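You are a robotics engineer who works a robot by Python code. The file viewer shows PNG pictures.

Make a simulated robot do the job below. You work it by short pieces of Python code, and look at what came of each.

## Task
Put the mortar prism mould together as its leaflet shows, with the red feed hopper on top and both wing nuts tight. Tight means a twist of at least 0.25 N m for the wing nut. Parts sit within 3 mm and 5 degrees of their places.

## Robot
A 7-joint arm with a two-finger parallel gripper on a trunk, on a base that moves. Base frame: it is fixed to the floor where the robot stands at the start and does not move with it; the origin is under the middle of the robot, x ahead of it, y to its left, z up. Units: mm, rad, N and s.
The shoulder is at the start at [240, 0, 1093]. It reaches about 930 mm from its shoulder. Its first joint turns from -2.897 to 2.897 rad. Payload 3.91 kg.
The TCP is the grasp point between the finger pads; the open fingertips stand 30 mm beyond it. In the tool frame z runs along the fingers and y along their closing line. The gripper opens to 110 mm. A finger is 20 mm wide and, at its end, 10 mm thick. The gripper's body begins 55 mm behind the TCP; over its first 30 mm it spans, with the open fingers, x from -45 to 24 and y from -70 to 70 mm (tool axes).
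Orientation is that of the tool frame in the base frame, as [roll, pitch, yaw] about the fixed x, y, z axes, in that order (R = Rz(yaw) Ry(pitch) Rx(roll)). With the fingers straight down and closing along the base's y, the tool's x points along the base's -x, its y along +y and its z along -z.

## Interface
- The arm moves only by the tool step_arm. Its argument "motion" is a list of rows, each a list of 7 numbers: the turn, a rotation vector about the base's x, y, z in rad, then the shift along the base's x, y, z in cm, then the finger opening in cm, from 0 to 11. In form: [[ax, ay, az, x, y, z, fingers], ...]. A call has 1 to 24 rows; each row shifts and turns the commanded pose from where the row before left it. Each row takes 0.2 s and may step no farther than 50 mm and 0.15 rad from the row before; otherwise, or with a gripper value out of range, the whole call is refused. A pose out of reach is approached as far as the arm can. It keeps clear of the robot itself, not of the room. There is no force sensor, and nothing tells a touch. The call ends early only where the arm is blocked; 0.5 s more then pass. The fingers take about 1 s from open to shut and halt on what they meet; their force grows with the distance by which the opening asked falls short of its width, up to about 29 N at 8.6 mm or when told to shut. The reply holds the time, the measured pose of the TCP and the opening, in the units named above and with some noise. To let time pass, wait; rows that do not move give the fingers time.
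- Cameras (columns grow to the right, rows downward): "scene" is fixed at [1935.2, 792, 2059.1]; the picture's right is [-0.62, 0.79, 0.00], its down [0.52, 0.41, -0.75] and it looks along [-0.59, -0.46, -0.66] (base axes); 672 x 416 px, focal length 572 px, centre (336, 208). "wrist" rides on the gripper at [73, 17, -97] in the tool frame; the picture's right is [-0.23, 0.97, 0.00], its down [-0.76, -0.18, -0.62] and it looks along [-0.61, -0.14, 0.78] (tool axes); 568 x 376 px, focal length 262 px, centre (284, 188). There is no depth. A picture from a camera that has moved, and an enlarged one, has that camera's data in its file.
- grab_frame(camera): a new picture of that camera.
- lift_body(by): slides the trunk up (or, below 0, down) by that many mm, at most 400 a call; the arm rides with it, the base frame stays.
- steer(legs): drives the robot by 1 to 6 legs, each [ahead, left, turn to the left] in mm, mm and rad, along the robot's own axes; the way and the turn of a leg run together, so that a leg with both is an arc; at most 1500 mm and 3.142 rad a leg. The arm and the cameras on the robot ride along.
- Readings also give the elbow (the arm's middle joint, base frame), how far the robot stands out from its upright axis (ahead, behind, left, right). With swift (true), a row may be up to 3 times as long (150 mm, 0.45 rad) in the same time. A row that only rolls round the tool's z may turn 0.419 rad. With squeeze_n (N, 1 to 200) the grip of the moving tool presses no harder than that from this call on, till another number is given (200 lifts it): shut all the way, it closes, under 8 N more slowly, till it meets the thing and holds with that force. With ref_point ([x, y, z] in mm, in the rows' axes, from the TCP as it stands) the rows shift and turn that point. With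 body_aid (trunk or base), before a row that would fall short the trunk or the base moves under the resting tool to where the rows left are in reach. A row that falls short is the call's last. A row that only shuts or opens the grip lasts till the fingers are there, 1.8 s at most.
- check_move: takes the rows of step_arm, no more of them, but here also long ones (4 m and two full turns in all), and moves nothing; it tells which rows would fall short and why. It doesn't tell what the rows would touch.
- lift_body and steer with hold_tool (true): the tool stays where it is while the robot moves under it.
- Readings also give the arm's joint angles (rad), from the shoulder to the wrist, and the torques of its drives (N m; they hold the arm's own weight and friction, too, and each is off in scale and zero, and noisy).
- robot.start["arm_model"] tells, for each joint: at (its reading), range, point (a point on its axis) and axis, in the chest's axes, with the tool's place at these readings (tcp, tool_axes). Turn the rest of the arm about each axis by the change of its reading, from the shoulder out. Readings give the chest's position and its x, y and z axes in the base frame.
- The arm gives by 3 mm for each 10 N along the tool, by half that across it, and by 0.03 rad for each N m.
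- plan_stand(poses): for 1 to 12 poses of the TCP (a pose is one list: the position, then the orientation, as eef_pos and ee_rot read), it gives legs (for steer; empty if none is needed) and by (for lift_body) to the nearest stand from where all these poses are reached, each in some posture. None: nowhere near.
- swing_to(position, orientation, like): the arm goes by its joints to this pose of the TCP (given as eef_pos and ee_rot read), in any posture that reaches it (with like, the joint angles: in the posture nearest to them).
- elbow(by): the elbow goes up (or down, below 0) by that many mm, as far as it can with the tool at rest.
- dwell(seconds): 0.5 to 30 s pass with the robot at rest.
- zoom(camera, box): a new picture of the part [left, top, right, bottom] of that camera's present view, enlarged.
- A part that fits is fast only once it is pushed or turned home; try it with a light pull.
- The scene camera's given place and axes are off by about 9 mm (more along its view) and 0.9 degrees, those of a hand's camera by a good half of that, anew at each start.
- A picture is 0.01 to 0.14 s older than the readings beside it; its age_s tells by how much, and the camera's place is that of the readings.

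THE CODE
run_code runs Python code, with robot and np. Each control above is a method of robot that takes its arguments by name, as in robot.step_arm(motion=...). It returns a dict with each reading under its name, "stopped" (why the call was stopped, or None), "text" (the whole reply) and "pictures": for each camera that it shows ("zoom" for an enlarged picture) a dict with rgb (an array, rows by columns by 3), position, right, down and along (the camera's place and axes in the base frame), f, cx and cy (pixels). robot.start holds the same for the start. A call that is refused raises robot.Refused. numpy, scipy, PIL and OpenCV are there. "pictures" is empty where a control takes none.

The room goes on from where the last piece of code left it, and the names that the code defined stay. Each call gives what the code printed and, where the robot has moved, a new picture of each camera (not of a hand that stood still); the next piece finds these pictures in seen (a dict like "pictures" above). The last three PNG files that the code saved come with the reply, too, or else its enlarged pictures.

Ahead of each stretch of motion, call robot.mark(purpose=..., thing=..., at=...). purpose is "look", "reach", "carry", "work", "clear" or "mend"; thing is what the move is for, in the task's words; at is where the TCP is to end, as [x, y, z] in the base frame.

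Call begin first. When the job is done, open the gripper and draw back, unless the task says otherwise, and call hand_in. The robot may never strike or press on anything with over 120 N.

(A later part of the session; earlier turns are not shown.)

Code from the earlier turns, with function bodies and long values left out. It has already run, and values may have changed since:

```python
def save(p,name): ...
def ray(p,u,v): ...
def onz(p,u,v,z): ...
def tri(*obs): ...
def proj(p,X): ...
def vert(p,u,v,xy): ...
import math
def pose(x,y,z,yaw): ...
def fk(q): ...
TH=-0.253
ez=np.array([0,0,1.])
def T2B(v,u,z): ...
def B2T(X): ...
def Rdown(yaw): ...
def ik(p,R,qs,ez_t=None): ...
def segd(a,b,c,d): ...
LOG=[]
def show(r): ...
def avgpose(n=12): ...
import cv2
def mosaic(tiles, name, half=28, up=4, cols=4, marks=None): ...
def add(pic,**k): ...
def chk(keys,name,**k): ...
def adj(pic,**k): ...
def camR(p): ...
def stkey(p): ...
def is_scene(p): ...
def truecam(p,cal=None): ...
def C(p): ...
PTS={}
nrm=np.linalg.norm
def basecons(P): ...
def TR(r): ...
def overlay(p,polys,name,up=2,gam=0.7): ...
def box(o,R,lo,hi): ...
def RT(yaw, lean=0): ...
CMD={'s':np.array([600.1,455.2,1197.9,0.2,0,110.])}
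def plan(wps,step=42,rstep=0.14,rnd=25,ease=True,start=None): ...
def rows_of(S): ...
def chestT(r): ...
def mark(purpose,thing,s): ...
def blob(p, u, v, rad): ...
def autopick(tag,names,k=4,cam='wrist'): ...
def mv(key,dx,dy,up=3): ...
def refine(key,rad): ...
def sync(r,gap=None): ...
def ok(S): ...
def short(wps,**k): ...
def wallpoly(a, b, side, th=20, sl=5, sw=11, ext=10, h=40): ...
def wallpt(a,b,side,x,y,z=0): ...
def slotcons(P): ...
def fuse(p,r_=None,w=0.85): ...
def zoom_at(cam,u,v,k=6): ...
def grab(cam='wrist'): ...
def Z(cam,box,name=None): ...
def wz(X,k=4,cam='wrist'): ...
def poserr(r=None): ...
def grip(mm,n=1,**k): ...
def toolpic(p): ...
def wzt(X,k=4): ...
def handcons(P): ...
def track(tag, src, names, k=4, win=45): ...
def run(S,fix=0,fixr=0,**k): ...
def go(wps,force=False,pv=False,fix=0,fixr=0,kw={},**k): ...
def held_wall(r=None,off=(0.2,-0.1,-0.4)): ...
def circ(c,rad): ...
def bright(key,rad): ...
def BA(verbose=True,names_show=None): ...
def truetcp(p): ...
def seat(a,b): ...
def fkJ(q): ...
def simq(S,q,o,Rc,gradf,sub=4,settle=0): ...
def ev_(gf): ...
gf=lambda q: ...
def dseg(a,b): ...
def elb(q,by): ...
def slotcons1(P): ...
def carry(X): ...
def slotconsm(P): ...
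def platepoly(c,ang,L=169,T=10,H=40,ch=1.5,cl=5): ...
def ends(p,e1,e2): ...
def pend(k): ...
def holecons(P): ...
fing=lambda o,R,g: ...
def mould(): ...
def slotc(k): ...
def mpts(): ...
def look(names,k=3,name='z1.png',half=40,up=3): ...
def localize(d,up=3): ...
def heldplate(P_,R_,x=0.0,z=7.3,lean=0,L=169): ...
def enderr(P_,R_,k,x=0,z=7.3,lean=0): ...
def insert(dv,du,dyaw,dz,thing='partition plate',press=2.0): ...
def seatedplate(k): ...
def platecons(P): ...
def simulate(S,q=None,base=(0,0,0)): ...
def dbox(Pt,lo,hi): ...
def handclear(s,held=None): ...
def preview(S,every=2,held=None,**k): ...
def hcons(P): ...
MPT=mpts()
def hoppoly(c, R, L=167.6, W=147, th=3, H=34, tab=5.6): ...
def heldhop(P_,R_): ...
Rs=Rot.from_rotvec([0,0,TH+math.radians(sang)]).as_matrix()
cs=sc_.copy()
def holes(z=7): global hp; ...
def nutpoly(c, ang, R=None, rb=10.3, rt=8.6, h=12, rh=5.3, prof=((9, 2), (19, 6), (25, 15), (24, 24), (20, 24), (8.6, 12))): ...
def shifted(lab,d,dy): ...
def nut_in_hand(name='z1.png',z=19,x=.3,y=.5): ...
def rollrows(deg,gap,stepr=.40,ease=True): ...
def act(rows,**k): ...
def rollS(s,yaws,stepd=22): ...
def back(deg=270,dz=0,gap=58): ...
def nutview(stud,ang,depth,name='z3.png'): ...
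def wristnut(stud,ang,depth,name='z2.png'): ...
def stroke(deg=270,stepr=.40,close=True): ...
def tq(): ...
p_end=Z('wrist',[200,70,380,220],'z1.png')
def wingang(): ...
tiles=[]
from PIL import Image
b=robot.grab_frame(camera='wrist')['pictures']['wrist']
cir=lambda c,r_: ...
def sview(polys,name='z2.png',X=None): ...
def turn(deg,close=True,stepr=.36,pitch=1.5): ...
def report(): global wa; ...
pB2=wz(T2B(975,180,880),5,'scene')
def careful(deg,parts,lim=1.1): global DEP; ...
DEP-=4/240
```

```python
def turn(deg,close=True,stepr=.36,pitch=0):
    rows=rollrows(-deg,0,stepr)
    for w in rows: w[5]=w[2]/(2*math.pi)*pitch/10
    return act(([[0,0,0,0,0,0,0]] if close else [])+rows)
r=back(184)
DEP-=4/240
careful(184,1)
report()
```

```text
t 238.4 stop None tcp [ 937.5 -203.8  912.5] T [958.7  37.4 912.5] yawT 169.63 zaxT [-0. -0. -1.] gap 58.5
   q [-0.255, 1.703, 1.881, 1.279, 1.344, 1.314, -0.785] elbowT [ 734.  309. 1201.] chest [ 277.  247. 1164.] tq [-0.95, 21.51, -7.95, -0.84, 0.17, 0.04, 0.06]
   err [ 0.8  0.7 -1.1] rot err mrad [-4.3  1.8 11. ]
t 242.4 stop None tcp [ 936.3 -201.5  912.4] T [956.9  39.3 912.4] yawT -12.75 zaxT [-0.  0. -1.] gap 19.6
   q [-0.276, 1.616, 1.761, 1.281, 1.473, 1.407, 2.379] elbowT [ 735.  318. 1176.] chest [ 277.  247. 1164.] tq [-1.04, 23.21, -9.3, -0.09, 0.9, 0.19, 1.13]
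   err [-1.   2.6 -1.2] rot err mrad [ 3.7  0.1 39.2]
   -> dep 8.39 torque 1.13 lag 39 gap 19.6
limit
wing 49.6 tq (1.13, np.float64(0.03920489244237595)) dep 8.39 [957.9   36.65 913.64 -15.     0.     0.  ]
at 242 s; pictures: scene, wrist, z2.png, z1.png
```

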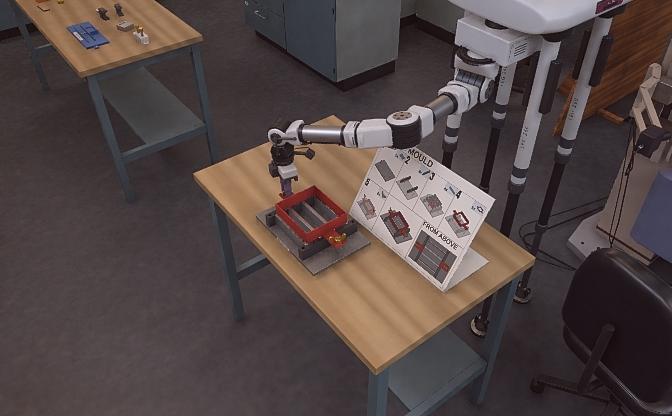

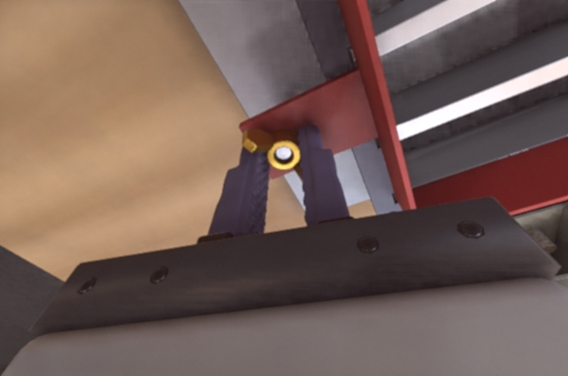

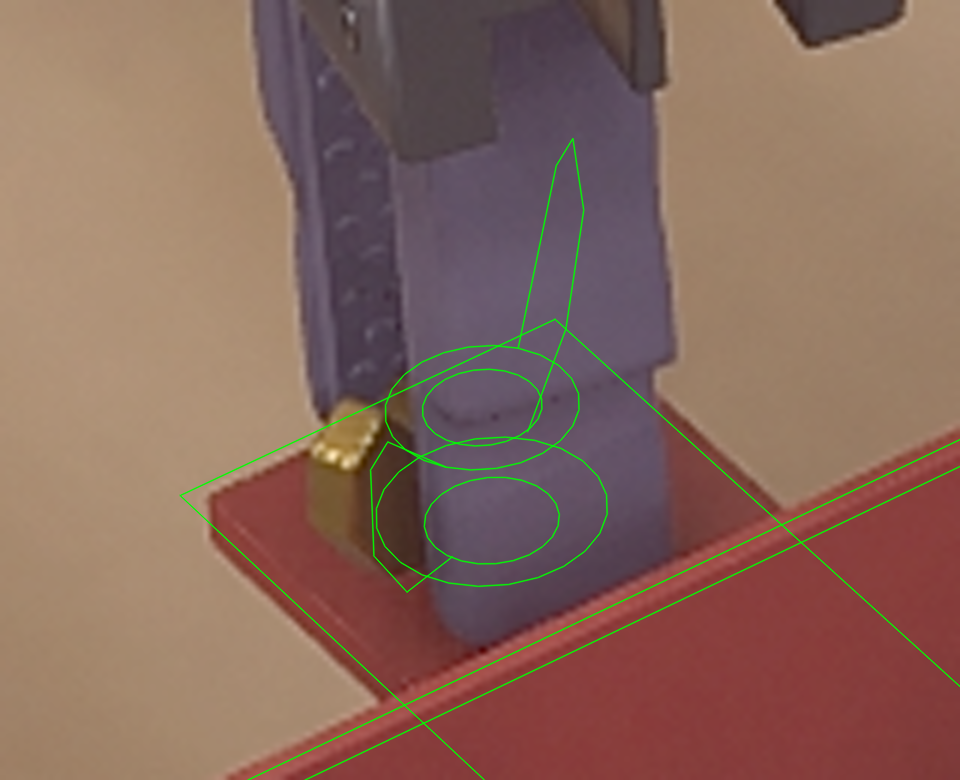

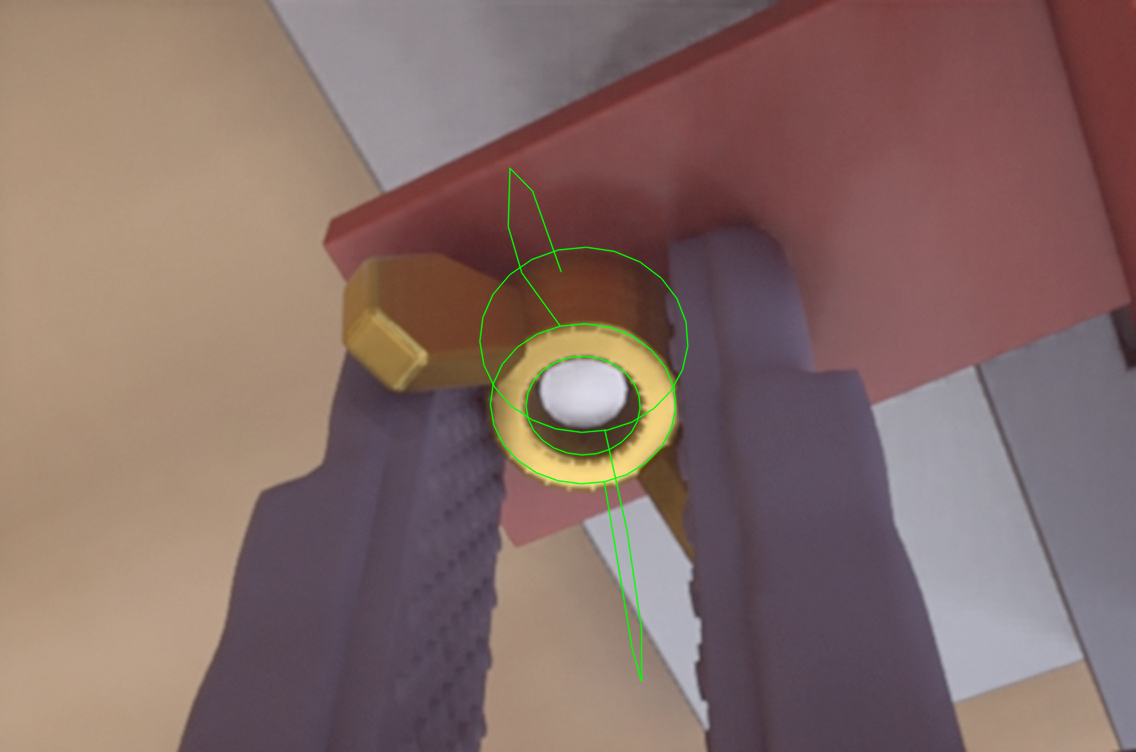

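```python
for i in range(3):
    r=robot.dwell(seconds=0.5);LOG.append({k:v for k,v in r.items() if k!='pictures'});print(r['t'],tq(),r['finger_gap'],r['joint angles'][6])
q=sview(nutpoly(PTS['sR']+(12-8.4)*ez,23)+hoppoly(cs+.35*ez,Rs),'z2.png')
pB2=wz(T2B(985,170,880),6,'scene');overlay(pB2,hoppoly(cs+.35*ez,Rs,tab=6),'z3.png',up=2)
p=Z('wrist',[290,30,440,130]);overlay(p,[],'z1.png')
```

```text
242.9 (1.1, np.float64(0.03320207211668956)) 19.5 2.384
243.4 (0.84, np.float64(0.031204113672044977)) 19.6 2.388
243.9 (0.88, np.float64(0.029204115459182486)) 19.6 2.389
at 244 s; pictures: scene, wrist, z2.png, z3.png, z1.png
```

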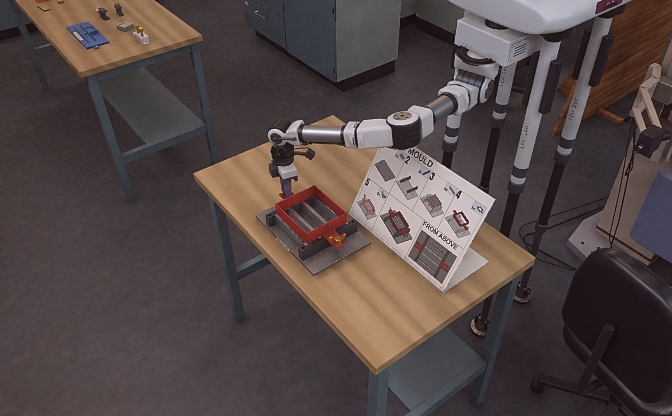

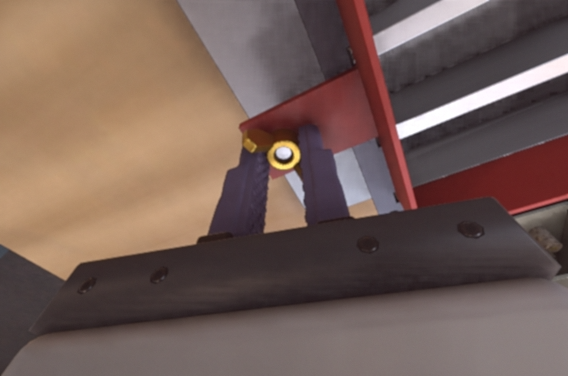

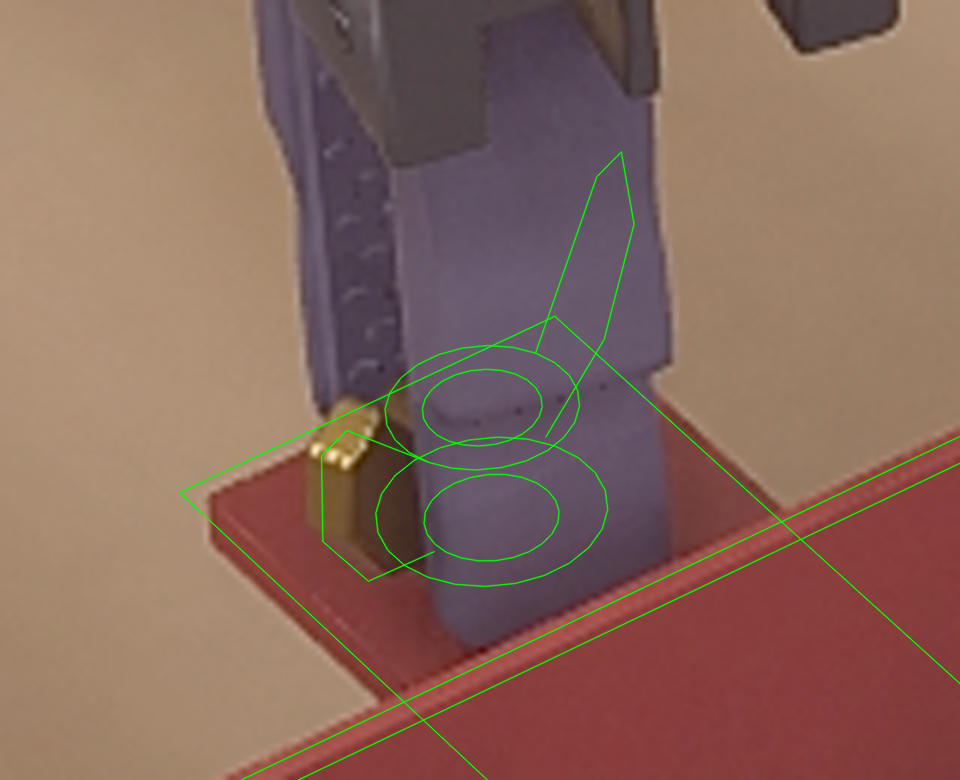

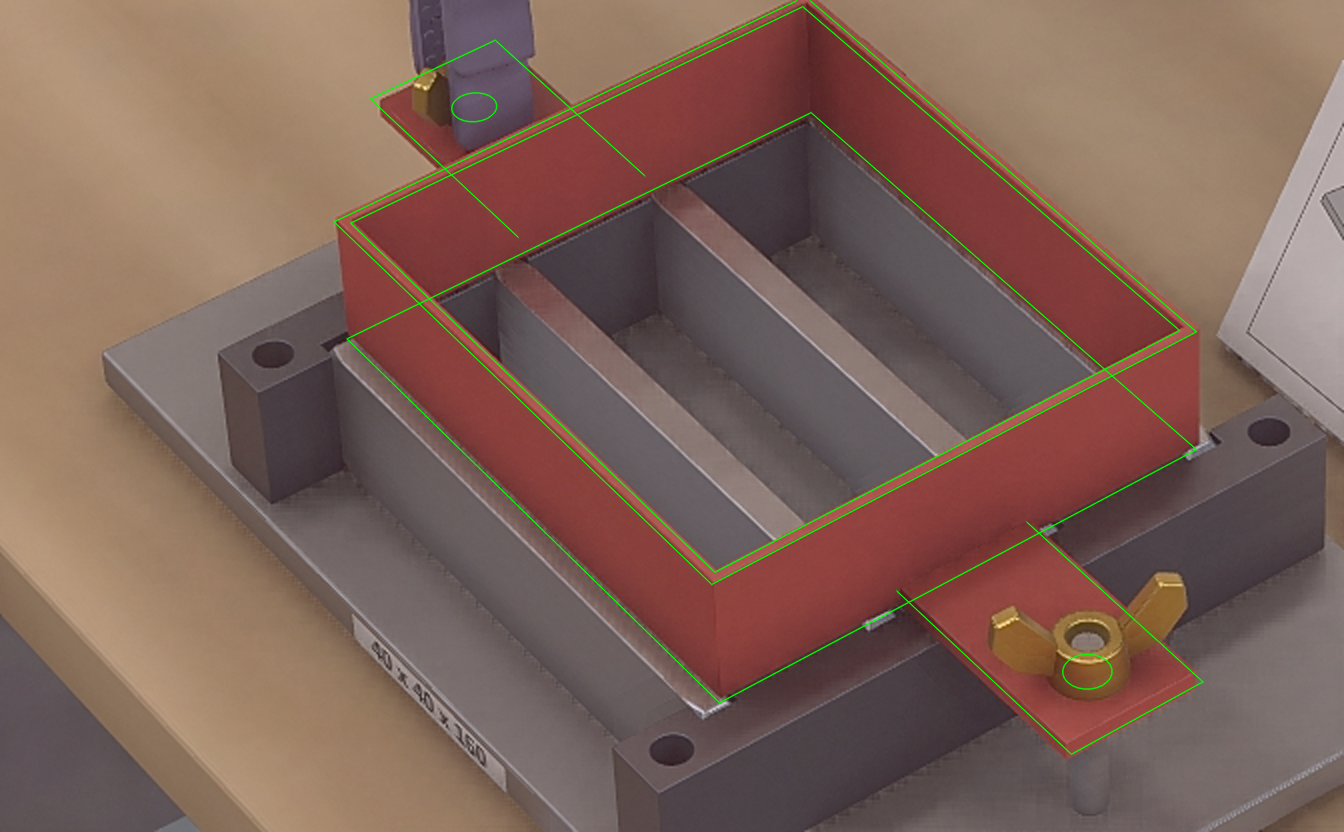

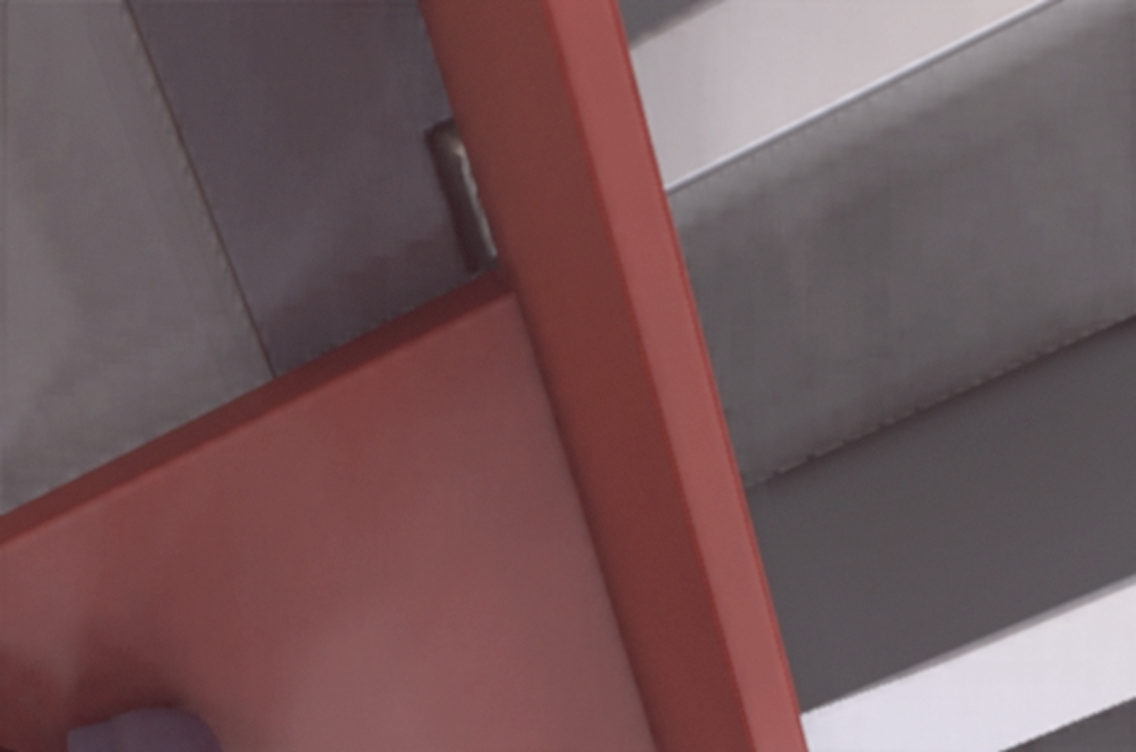

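```python
def avgzoom(X,k=6,cam='scene',n=4):
    ps=[wz(X,k,cam) for i in range(n)];p=dict(ps[0]);p['rgb']=np.mean([np.asarray(x['rgb'],float) for x in ps],0);return p
def crop(p,X,w,h):
    u,v=proj(C(p),X);q=dict(p);u0,v0=max(0,int(u)-w//2),max(0,int(v)-h//2)
    q['rgb']=np.asarray(p['rgb'])[v0:v0+h,u0:u0+w];q['cx']=p['cx']-u0;q['cy']=p['cy']-v0;return q
def enh(q,lo=2,hi=98):
    a=np.asarray(q['rgb'],float);l,h=np.percentile(a,[lo,hi]);q=dict(q);q['rgb']=np.clip((a-l)/(h-l),0,1)*255;return q
X1=T2B(1050,92,852);X2=T2B(1050,262,852);X3=T2B(866,268,855)
p1=avgzoom(X1);p2=avgzoom(X2);p3=avgzoom(X3)
overlay(enh(crop(p1,X1,150,120)),[],'z1.png',up=7,gam=.9);overlay(enh(crop(p2,X2,150,120)),[],'z2.png',up=7,gam=.9);overlay(enh(crop(p3,X3,150,120)),[],'z3.png',up=7,gam=.9)
```

```text
at 244 s; pictures: z1.png, z2.png, z3.png
```

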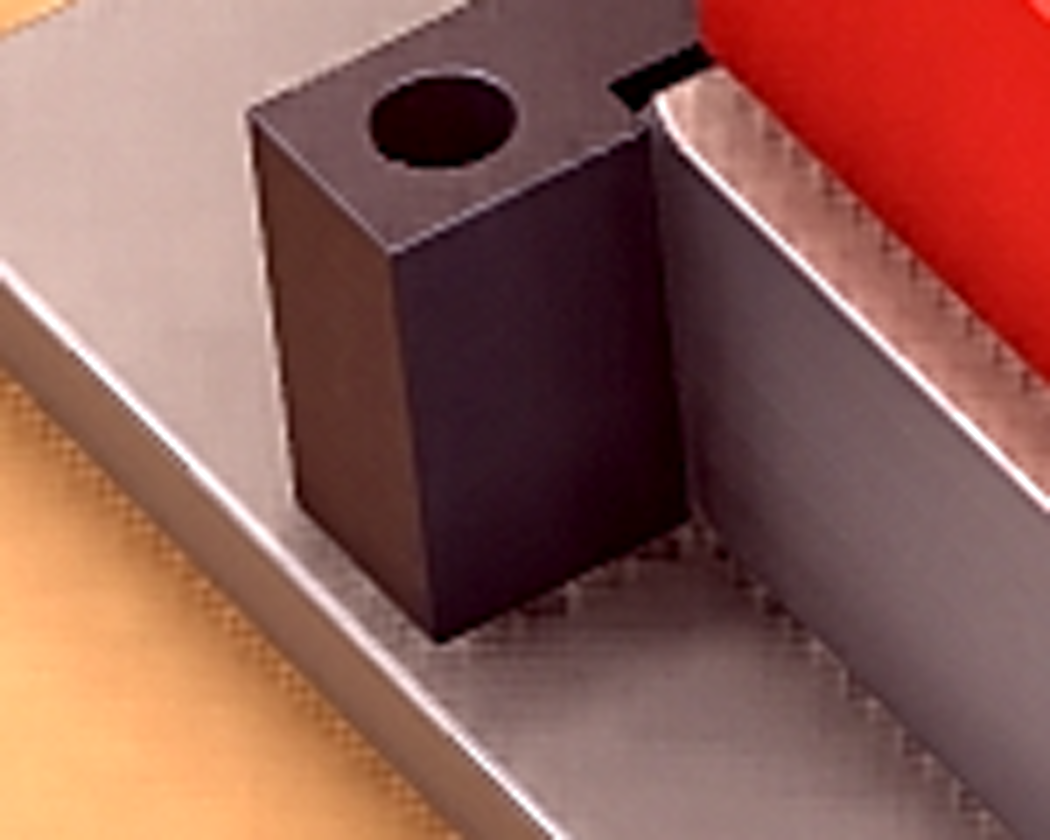

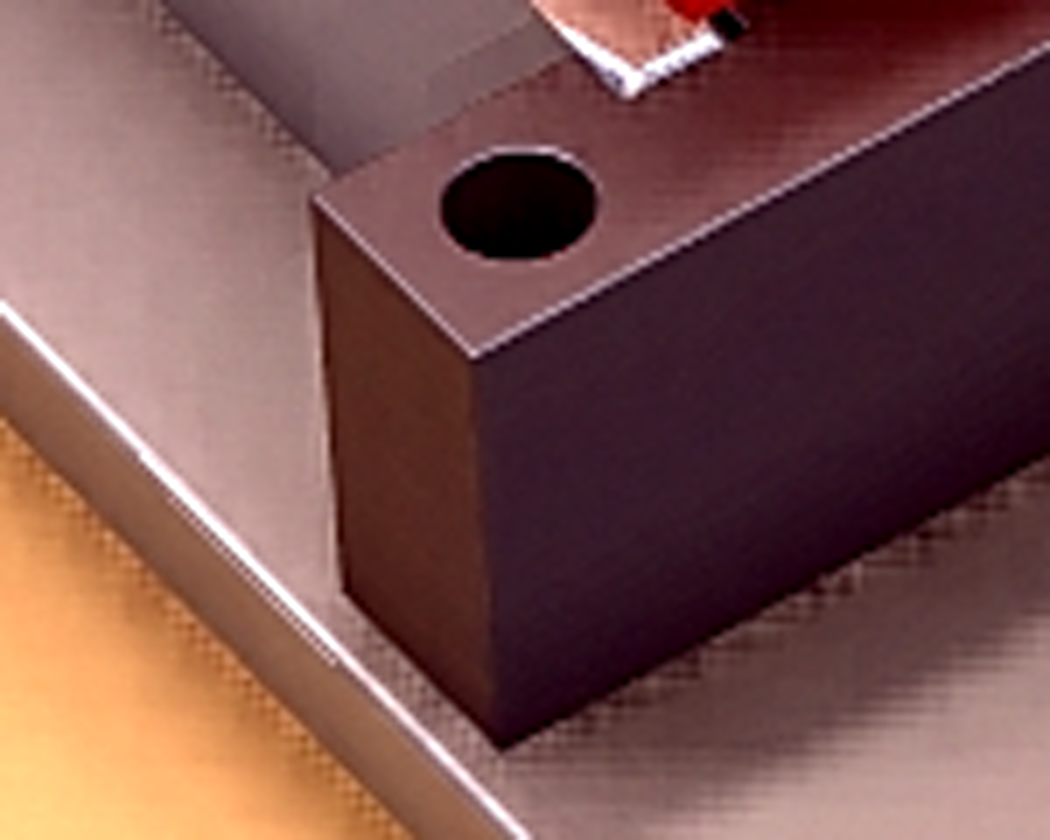

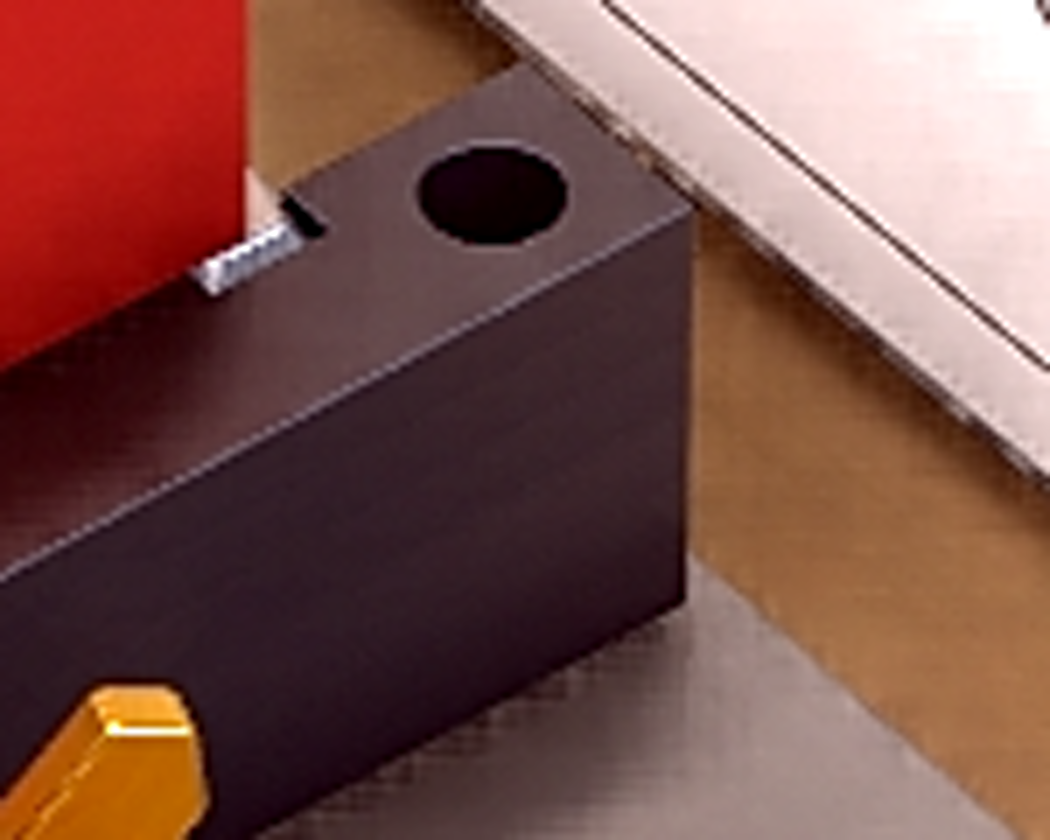

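```python
c_now=robot.grab_frame(camera='wrist')['pictures']['wrist']
def tile(p):
    a=np.asarray(p['rgb']).astype('uint8')[130:176,261:307];return cv2.resize(a,None,fx=12,fy=12,interpolation=cv2.INTER_CUBIC)
Image.fromarray(np.hstack([tile(b),tile(c_now)])).save('z1.png')
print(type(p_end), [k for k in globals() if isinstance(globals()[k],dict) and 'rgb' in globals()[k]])
print(type(tiles),len(tiles), np.asarray(tiles[0]).shape if len(tiles) else None)
try: Image.fromarray(np.hstack([np.asarray(t).astype('uint8') for t in tiles])).save('z2.png')
except Exception as ex: print(ex)
p=Z('wrist',[225,95,345,215]);overlay(p,[],'z3.png')
```

```text
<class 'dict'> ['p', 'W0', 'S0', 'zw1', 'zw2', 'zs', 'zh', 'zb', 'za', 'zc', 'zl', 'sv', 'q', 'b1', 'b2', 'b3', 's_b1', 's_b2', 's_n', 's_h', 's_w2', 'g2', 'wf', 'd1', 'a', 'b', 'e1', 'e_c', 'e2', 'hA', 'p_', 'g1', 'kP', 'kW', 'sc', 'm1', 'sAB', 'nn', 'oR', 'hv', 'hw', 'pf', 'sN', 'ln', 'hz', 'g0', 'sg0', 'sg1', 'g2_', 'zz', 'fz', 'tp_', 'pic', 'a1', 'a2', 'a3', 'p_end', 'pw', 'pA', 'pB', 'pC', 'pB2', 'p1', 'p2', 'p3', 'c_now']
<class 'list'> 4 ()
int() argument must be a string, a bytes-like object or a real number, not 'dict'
at 244 s; pictures: z1.png, z3.png
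```

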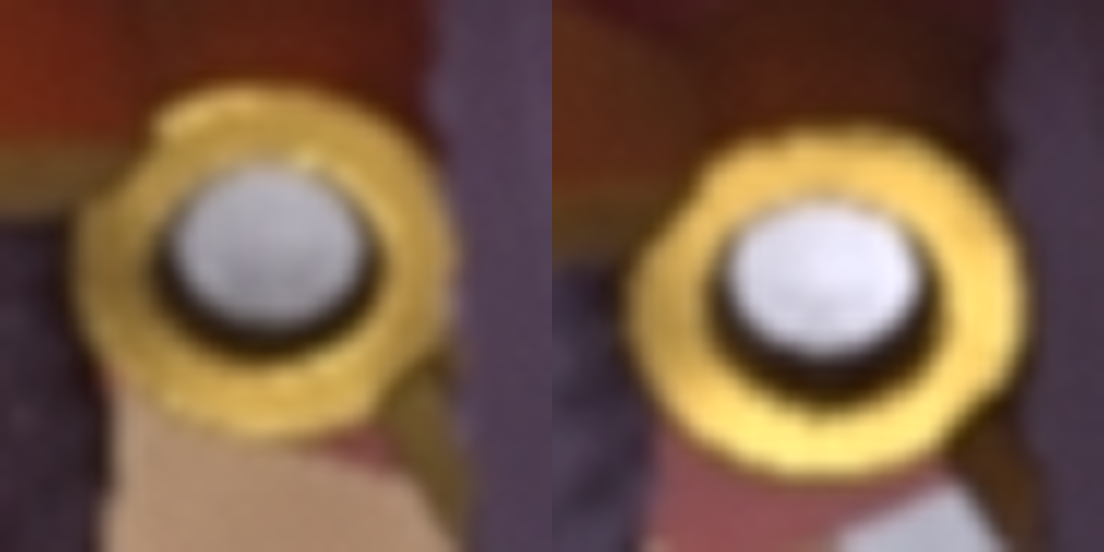

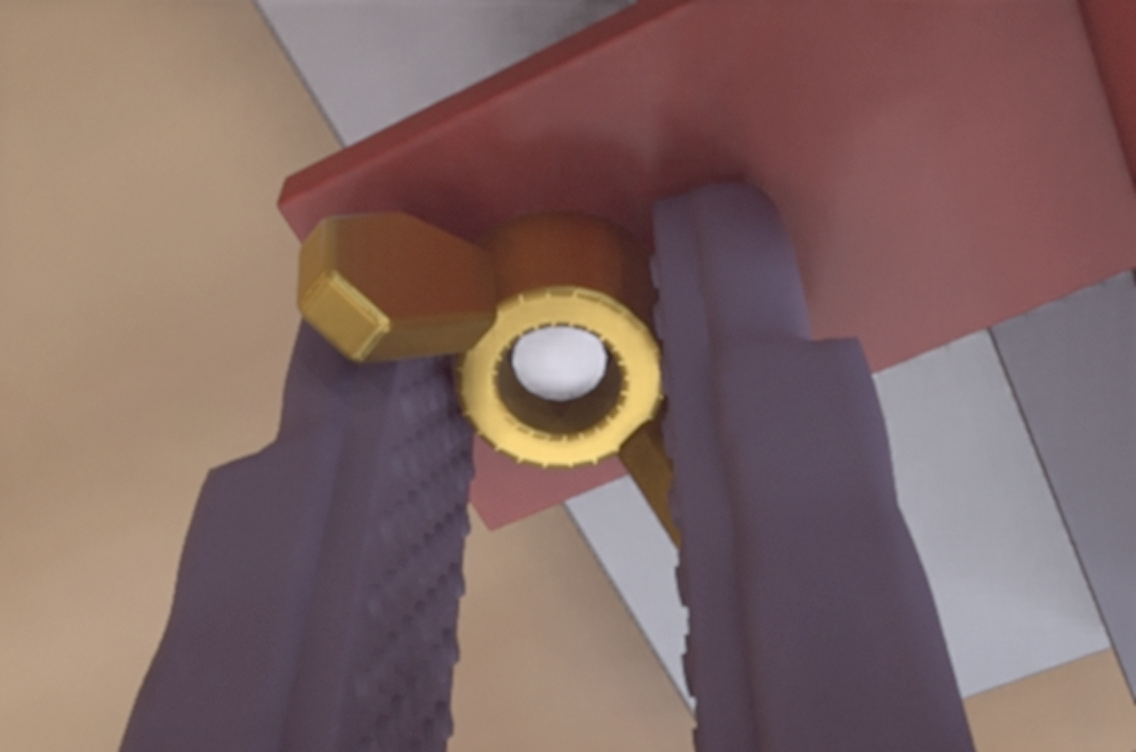

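```python
pn=Z('wrist',[225,95,345,215])
for t in tiles+[pn]: print(np.asarray(t['rgb']).shape,round(t['f']),round(t['cx'],1),round(t['cy'],1))
def t2(p):
    a=np.asarray(p['rgb']).astype('uint8')[125:245,220:340];return cv2.resize(a,None,fx=5,fy=5,interpolation=cv2.INTER_CUBIC)
Image.fromarray(np.hstack([t2(tiles[-1]),t2(pn)])).save('z1.png')
Image.fromarray(np.vstack([np.hstack([np.asarray(t['rgb']).astype('uint8') for t in tiles[:2]]),np.hstack([np.asarray(t['rgb']).astype('uint8') for t in tiles[2:]])])).save('z2.png')
```

```text
(376, 568, 3) 820 280.9 291.4
(376, 568, 3) 820 280.9 291.4
(376, 568, 3) 820 280.9 291.4
(376, 568, 3) 820 280.9 291.4
(376, 568, 3) 820 280.9 291.4
at 244 s; pictures: z1.png, z2.png
```

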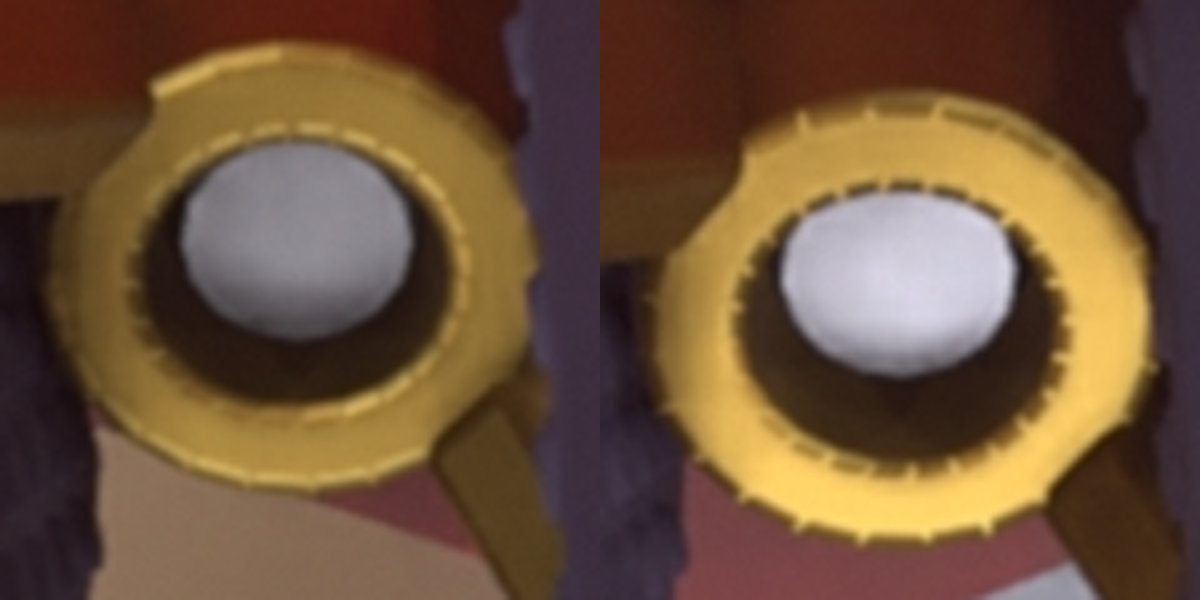

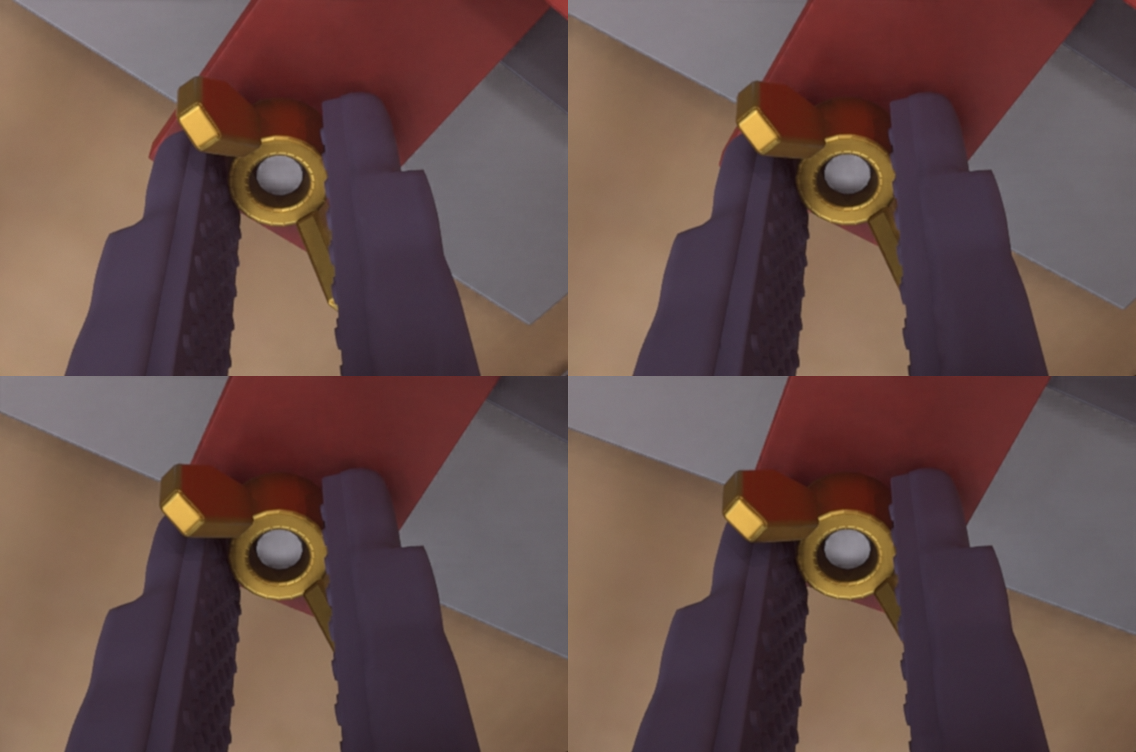

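```python
names=['hz','g0','sg0','sg1','g2_','zz','fz','tp_','pic','a1','a2','a3','p_end','sN','ln','pf']
T_l=[]
for k in names:
    p=globals()[k];a=np.asarray(p['rgb']).astype('uint8');print(k,a.shape,round(p['f']),np.round(p['position']))
    a=cv2.resize(a,(336,208));cv2.putText(a,k,(4,16),0,.6,(255,255,0),1);T_l.append(a)
Image.fromarray(np.vstack([np.hstack(T_l[i:i+4]) for i in range(0,16,4)])).save('z1.png')
import os,glob
print(sorted([(int(os.path.getmtime(f)),f) for f in glob.glob('*.png')])[-25:])
```

```text
hz (376, 568, 3) 1047 [536.  18. 935.]
g0 (376, 568, 3) 262 [ 605. -170.  951.]
sg0 (416, 672, 3) 3426 [1935.  792. 2059.]
sg1 (416, 672, 3) 3426 [1935.  792. 2059.]
g2_ (376, 568, 3) 262 [ 863. -119. 1019.]
zz (376, 568, 3) 820 [ 863. -119. 1019.]
fz (376, 568, 3) 1047 [1053.  212.  997.]
tp_ (376, 568, 3) 1047 [ 73.  17. -97.]
pic (376, 568, 3) 615 [ 73.  17. -97.]
a1 (376, 568, 3) 757 [ 73.  17. -97.]
a2 (376, 568, 3) 757 [ 73.  17. -97.]
a3 (376, 568, 3) 757 [ 73.  17. -97.]
p_end (376, 568, 3) 656 [ 931.   75. 1011.]
sN (416, 672, 3) 572 [1935.  792. 2059.]
ln (416, 672, 3) 1321 [1935.  792. 2059.]
pf (376, 568, 3) 1047 [535.  16. 981.]
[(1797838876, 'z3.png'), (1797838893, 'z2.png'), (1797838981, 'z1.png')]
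at 244 s; pictures: z1.png
```

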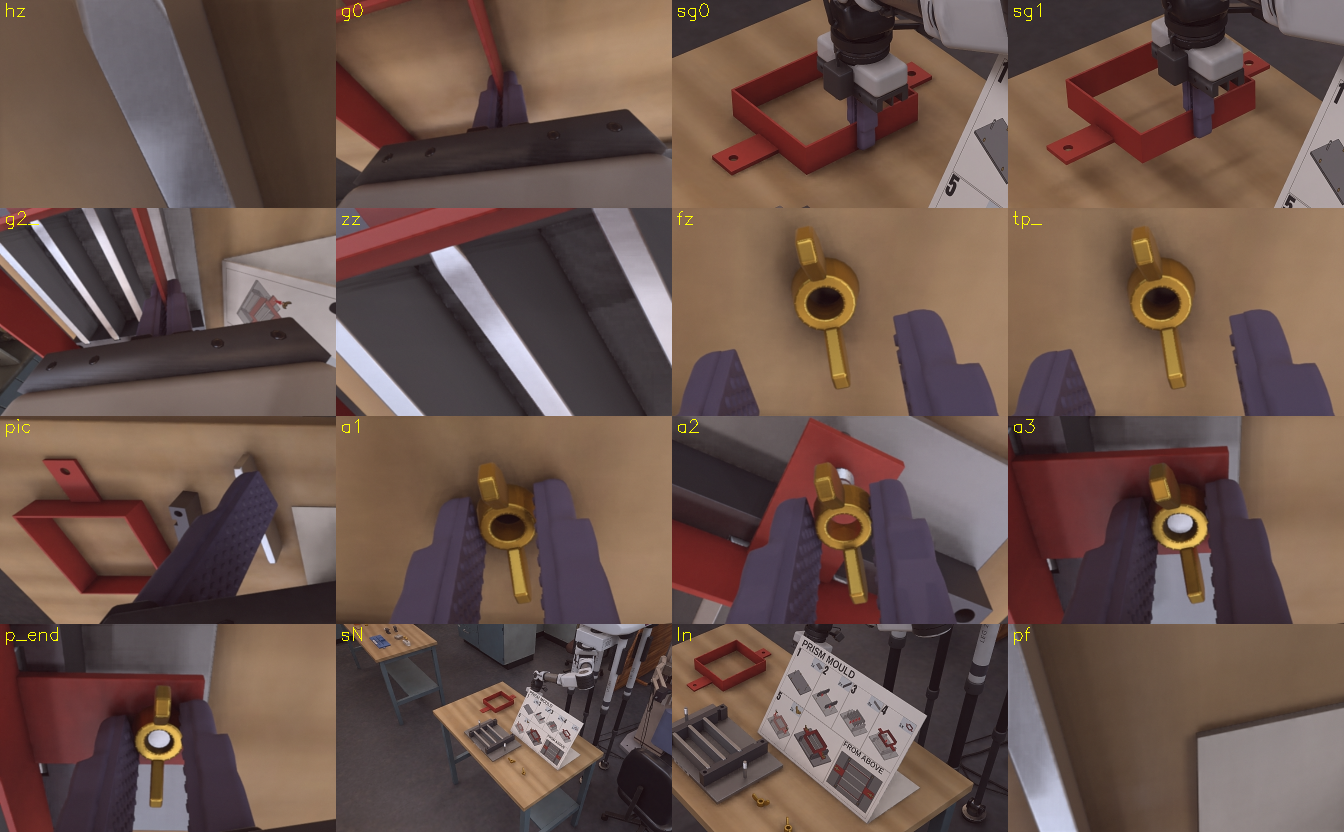

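```python
from scipy.ndimage import map_coordinates,gaussian_filter
def edgefit(p,A,B,mode='step',w=4,ch=None,sign=0,n=80):
    c=C(p);im=np.asarray(p['rgb'],float);im=im.mean(2) if ch is None else im@np.array(ch,float)
    im=gaussian_filter(im,.6);a,b=proj(c,A),proj(c,B);d=(b-a)/nrm(b-a);nn_=np.array([-d[1],d[0]]);ss=np.arange(-w,w+.01,.1);pts=[]
    for t in np.linspace(0,1,n):
        m=a+(b-a)*t
        if not(8<m[0]<im.shape[1]-8 and 8<m[1]<im.shape[0]-8): continue
        pr=np.mean([map_coordinates(im,[(m[1]+k*d[1]+ss*nn_[1])-.5,(m[0]+k*d[0]+ss*nn_[0])-.5],order=3,prefilter=False) for k in(-1,0,1)],0)
        g=np.gradient(pr) if mode=='step' else pr-np.linspace(pr[0],pr[-1],len(pr))
        g=np.abs(g) if(mode=='step' and sign==0) else g*(sign or 1)
        i=g.argmax();lo,hi=max(0,i-12),min(len(g),i+13);gg=np.maximum(g[lo:hi]-.5*g[i],0)
        pts.append(m+nn_*(ss[lo:hi]@gg)/max(gg.sum(),1e-9))
    uv=np.array(pts);D=c['along']+np.outer((uv[:,0]-c['cx'])/c['f'],c['right'])+np.outer((uv[:,1]-c['cy'])/c['f'],c['down'])
    X=B2T(c['position']+D*((A[2]-c['position'][2])/D[:,2])[:,None]);dT=B2T(B-A);alongu=abs(dT[1])>abs(dT[0])
    x,y=(X[:,1],X[:,0]) if alongu else (X[:,0],X[:,1]);k=np.ones(len(x),bool)
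    for it in range(4):
        co=np.polyfit(x[k],y[k],1);r_=y-np.polyval(co,x);k=np.abs(r_)<max(2.5*1.48*np.median(np.abs(r_)),.03)
    return (-co[0] if alongu else co[0])*1000,np.polyval(co,x.mean()),r_[k].std(),int(k.sum())
Hh=lambda x,y,z=34:cs+Rs@np.array([x,y,z])
def hopedges(p,dz=0):
    f=lambda x,y:Hh(x,y,34+dz*(100-x)/235)
    RG=(1,-.5,-.5)
    out={}
    for nm_,A,B,w_ in[('u near outer',(-75,73.5),(75,73.5),3),('u near inner',(-72,70.5),(72,70.5),2.5),('u far inner',(-72,-70.5),(60,-70.5),2.5),('u far outer',(-75,-73.5),(75,-73.5),2.5),('v right outer',(-83.8,-68),(-83.8,-30),3),('v right inner',(-80.8,-62),(-80.8,62),2.5),('v left inner',(80.8,-62),(80.8,62),2.5),('v left outer',(83.8,-66),(83.8,66),2.5)]:
        a,b=f(*A),f(*B);b[2]=a[2]=(a[2]+b[2])/2 if dz==0 else a[2]
        out[nm_]=edgefit(p,a,b,w=w_);print('%-14s yaw %.2f pos %.2f sd %.3f n %d'%(nm_,*out[nm_]))
    return out
PH=avgzoom(T2B(950,165,895),6,n=8);o1=hopedges(PH)
overlay(PH,[],'z1.png')
PBs=avgzoom(T2B(1055,170,835),6,n=8);PBl=avgzoom(T2B(960,320,845),6,n=8);overlay(PBs,[],'z2.png');overlay(PBl,[],'z3.png')
L_=lambda a,b,t:PTS[a]+(PTS[b]-PTS[a])*t
print('base far  ',edgefit(PBs,L_('bFR','bFL',.03),L_('bFR','bFL',.97),'ridge',n=150))
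print('base left ',edgefit(PBl,L_('bNL','bFL',.04),L_('bNL','bFL',.96),'ridge',n=150))
print('base far bottom',edgefit(PBs,L_('bFR','bFL',.03)-14.7*ez,L_('bFR','bFL',.97)-14.7*ez,n=150,ch=(1,0,-1)))
print('base left bottom',edgefit(PBl,L_('bNL','bFL',.04)-14.7*ez,L_('bNL','bFL',.96)-14.7*ez,n=150,ch=(1,0,-1)))
```

```text
u near outer   yaw -6.43 pos 885.63 sd 0.035 n 78
u near inner   yaw -6.11 pos 886.11 sd 0.006 n 80
u far inner    yaw -6.41 pos 1027.60 sd 0.022 n 76
u far outer    yaw -5.49 pos 1030.52 sd 0.019 n 77
v right outer  yaw 71.45 pos 88.89 sd 1.006 n 80
v right inner  yaw -6.96 pos 91.54 sd 0.053 n 78
v left inner   yaw -6.21 pos 253.79 sd 0.045 n 74
v left outer   yaw -4.82 pos 256.78 sd 0.031 n 78
base far   (np.float64(-3.32215035808034), np.float64(1063.9157726021506), np.float64(0.07151863194088325), 139)
base left  (np.float64(-4.372862793691471), np.float64(333.18215500022706), np.float64(0.0809165272770897), 150)
base far bottom (np.float64(-4.990724269223744), np.float64(1062.8307486607375), np.float64(0.03893505290884815), 114)
base left bottom (np.float64(-5.4906304360778995), np.float64(331.0373364022856), np.float64(0.019403812804310132), 150)
at 244 s; pictures: z1.png, z2.png, z3.png
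```

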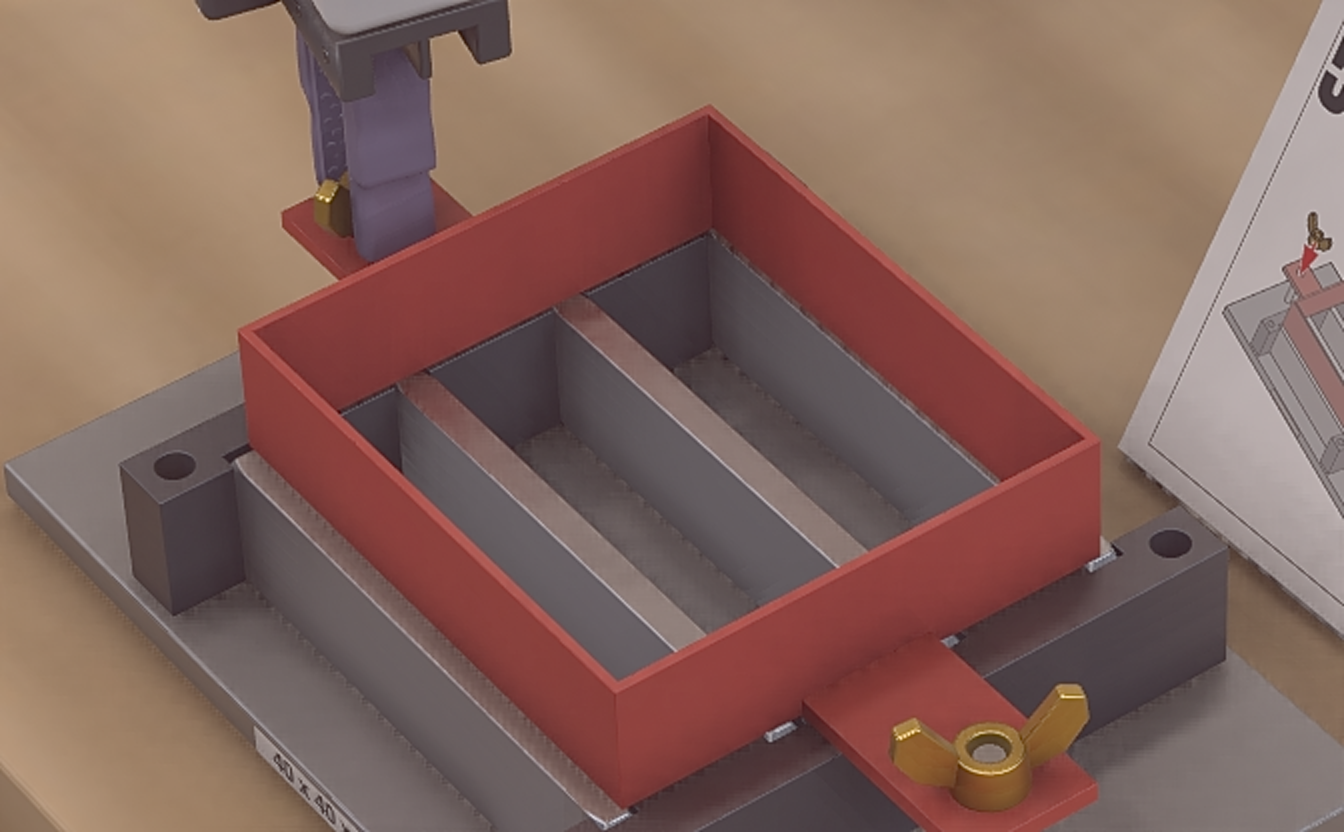

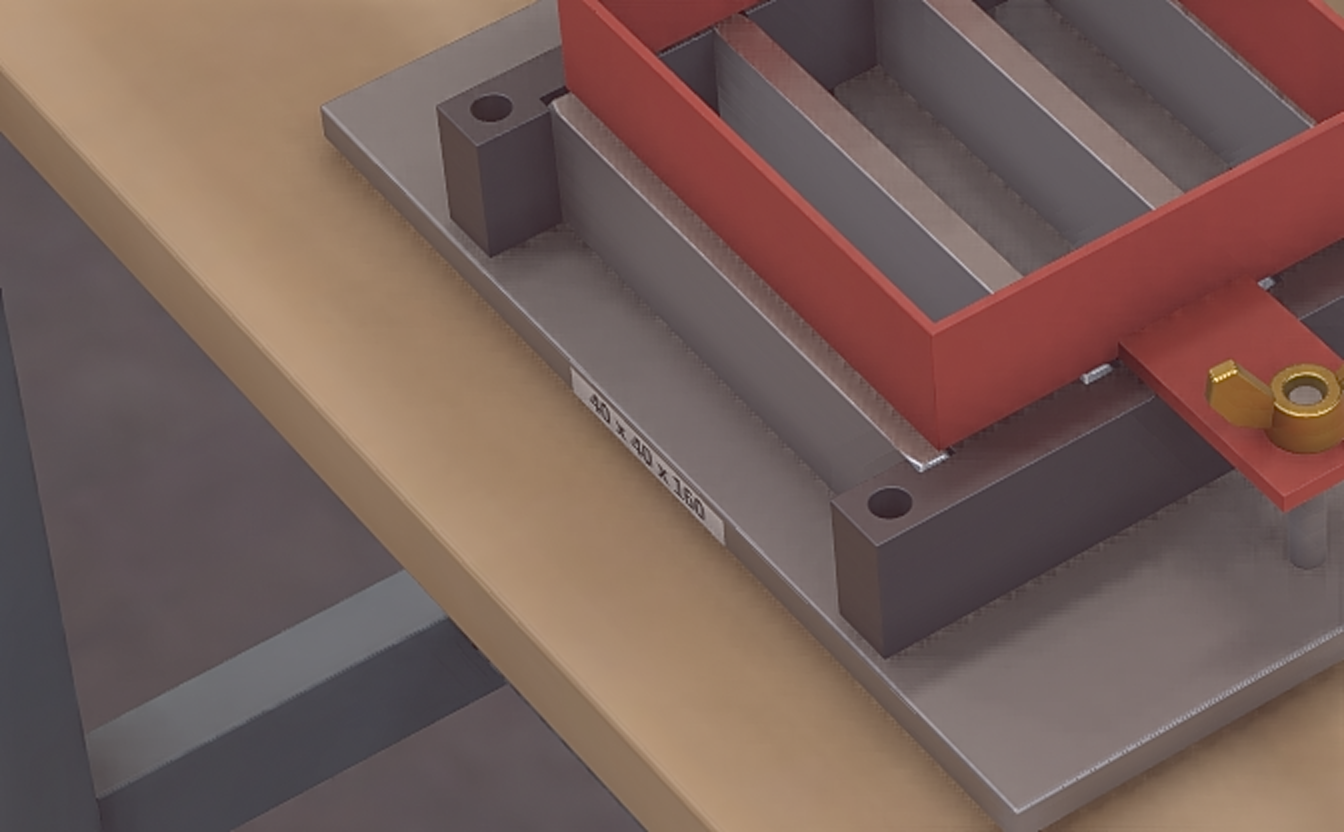

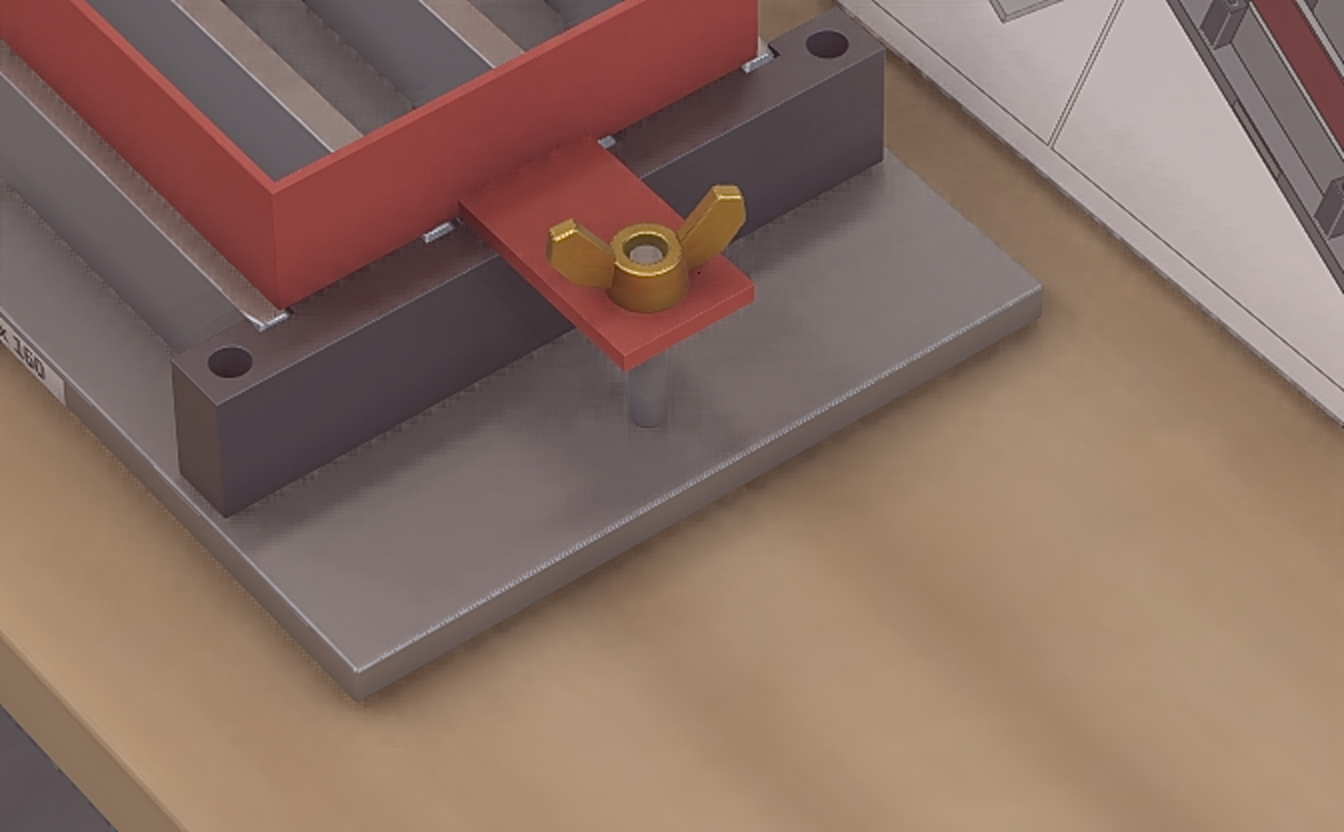

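```python
mark('work','second wing nut',CMD['s'])
for i in range(3):
    r=act([[0,0,-math.radians(7),0,0,0,0]]);t7,lag=tq()
    print('   -> torque %.2f lag %.0f gap %.1f wing %.1f'%(t7,lag*1000,r['finger_gap'],wingang()[0]))
    if t7>1.4 or lag>.05 or r['finger_gap']>21 or r['stopped']: print('limit');break
p=nut_in_hand('z1.png',x=.5,y=.65)
q=sview(nutpoly(PTS['sR']+(12-8.4)*ez,23)+hoppoly(cs+.35*ez,Rs),'z2.png')
```

```text
t 244.5 stop None tcp [ 936.4 -201.4  912.4] T [957.   39.4 912.4] yawT -19.46 zaxT [-0.  0. -1.] gap 19.6
   q [-0.278, 1.614, 1.758, 1.279, 1.473, 1.408, 2.498] elbowT [ 733.  314. 1173.] chest [ 277.  247. 1164.] tq [-1.29, 24.12, -9.64, -0.9, 1.48, -0.4, 0.98]
   err [-0.9  2.7 -1.2] rot err mrad [ 2.9  3.2 44.4]
   -> torque 0.98 lag 44 gap 19.6 wing 49.3
t 245.0 stop None tcp [ 936.5 -201.4  912.4] T [957.1  39.4 912.4] yawT -26.68 zaxT [-0.  0. -1.] gap 19.5
   q [-0.278, 1.611, 1.754, 1.278, 1.475, 1.41, 2.623] elbowT [ 733.  312. 1174.] chest [ 276.  247. 1164.] tq [-1.07, 23.37, -8.77, -0.63, 1.5, -0.53, 1.06]
   err [-0.8  2.8 -1.2] rot err mrad [ 0.4  2.  40.6]
   -> torque 1.06 lag 41 gap 19.5 wing 48.3
t 245.5 stop None tcp [ 936.5 -201.4  912.4] T [957.1  39.4 912.4] yawT -33.61 zaxT [-0.01  0.   -1.  ] gap 19.6
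   q [-0.278, 1.609, 1.751, 1.276, 1.477, 1.414, 2.747] elbowT [ 730.  315. 1172.] chest [ 277.  246. 1164.] tq [-1.05, 24.07, -9.55, -0.63, 1.53, -0.49, 1.2]
   err [-0.8  2.8 -1.2] rot err mrad [ 2.1  5.8 41.7]
   -> torque 1.20 lag 42 gap 19.6 wing 48.4
at 245 s; pictures: scene, wrist, z1.png, z2.png
```

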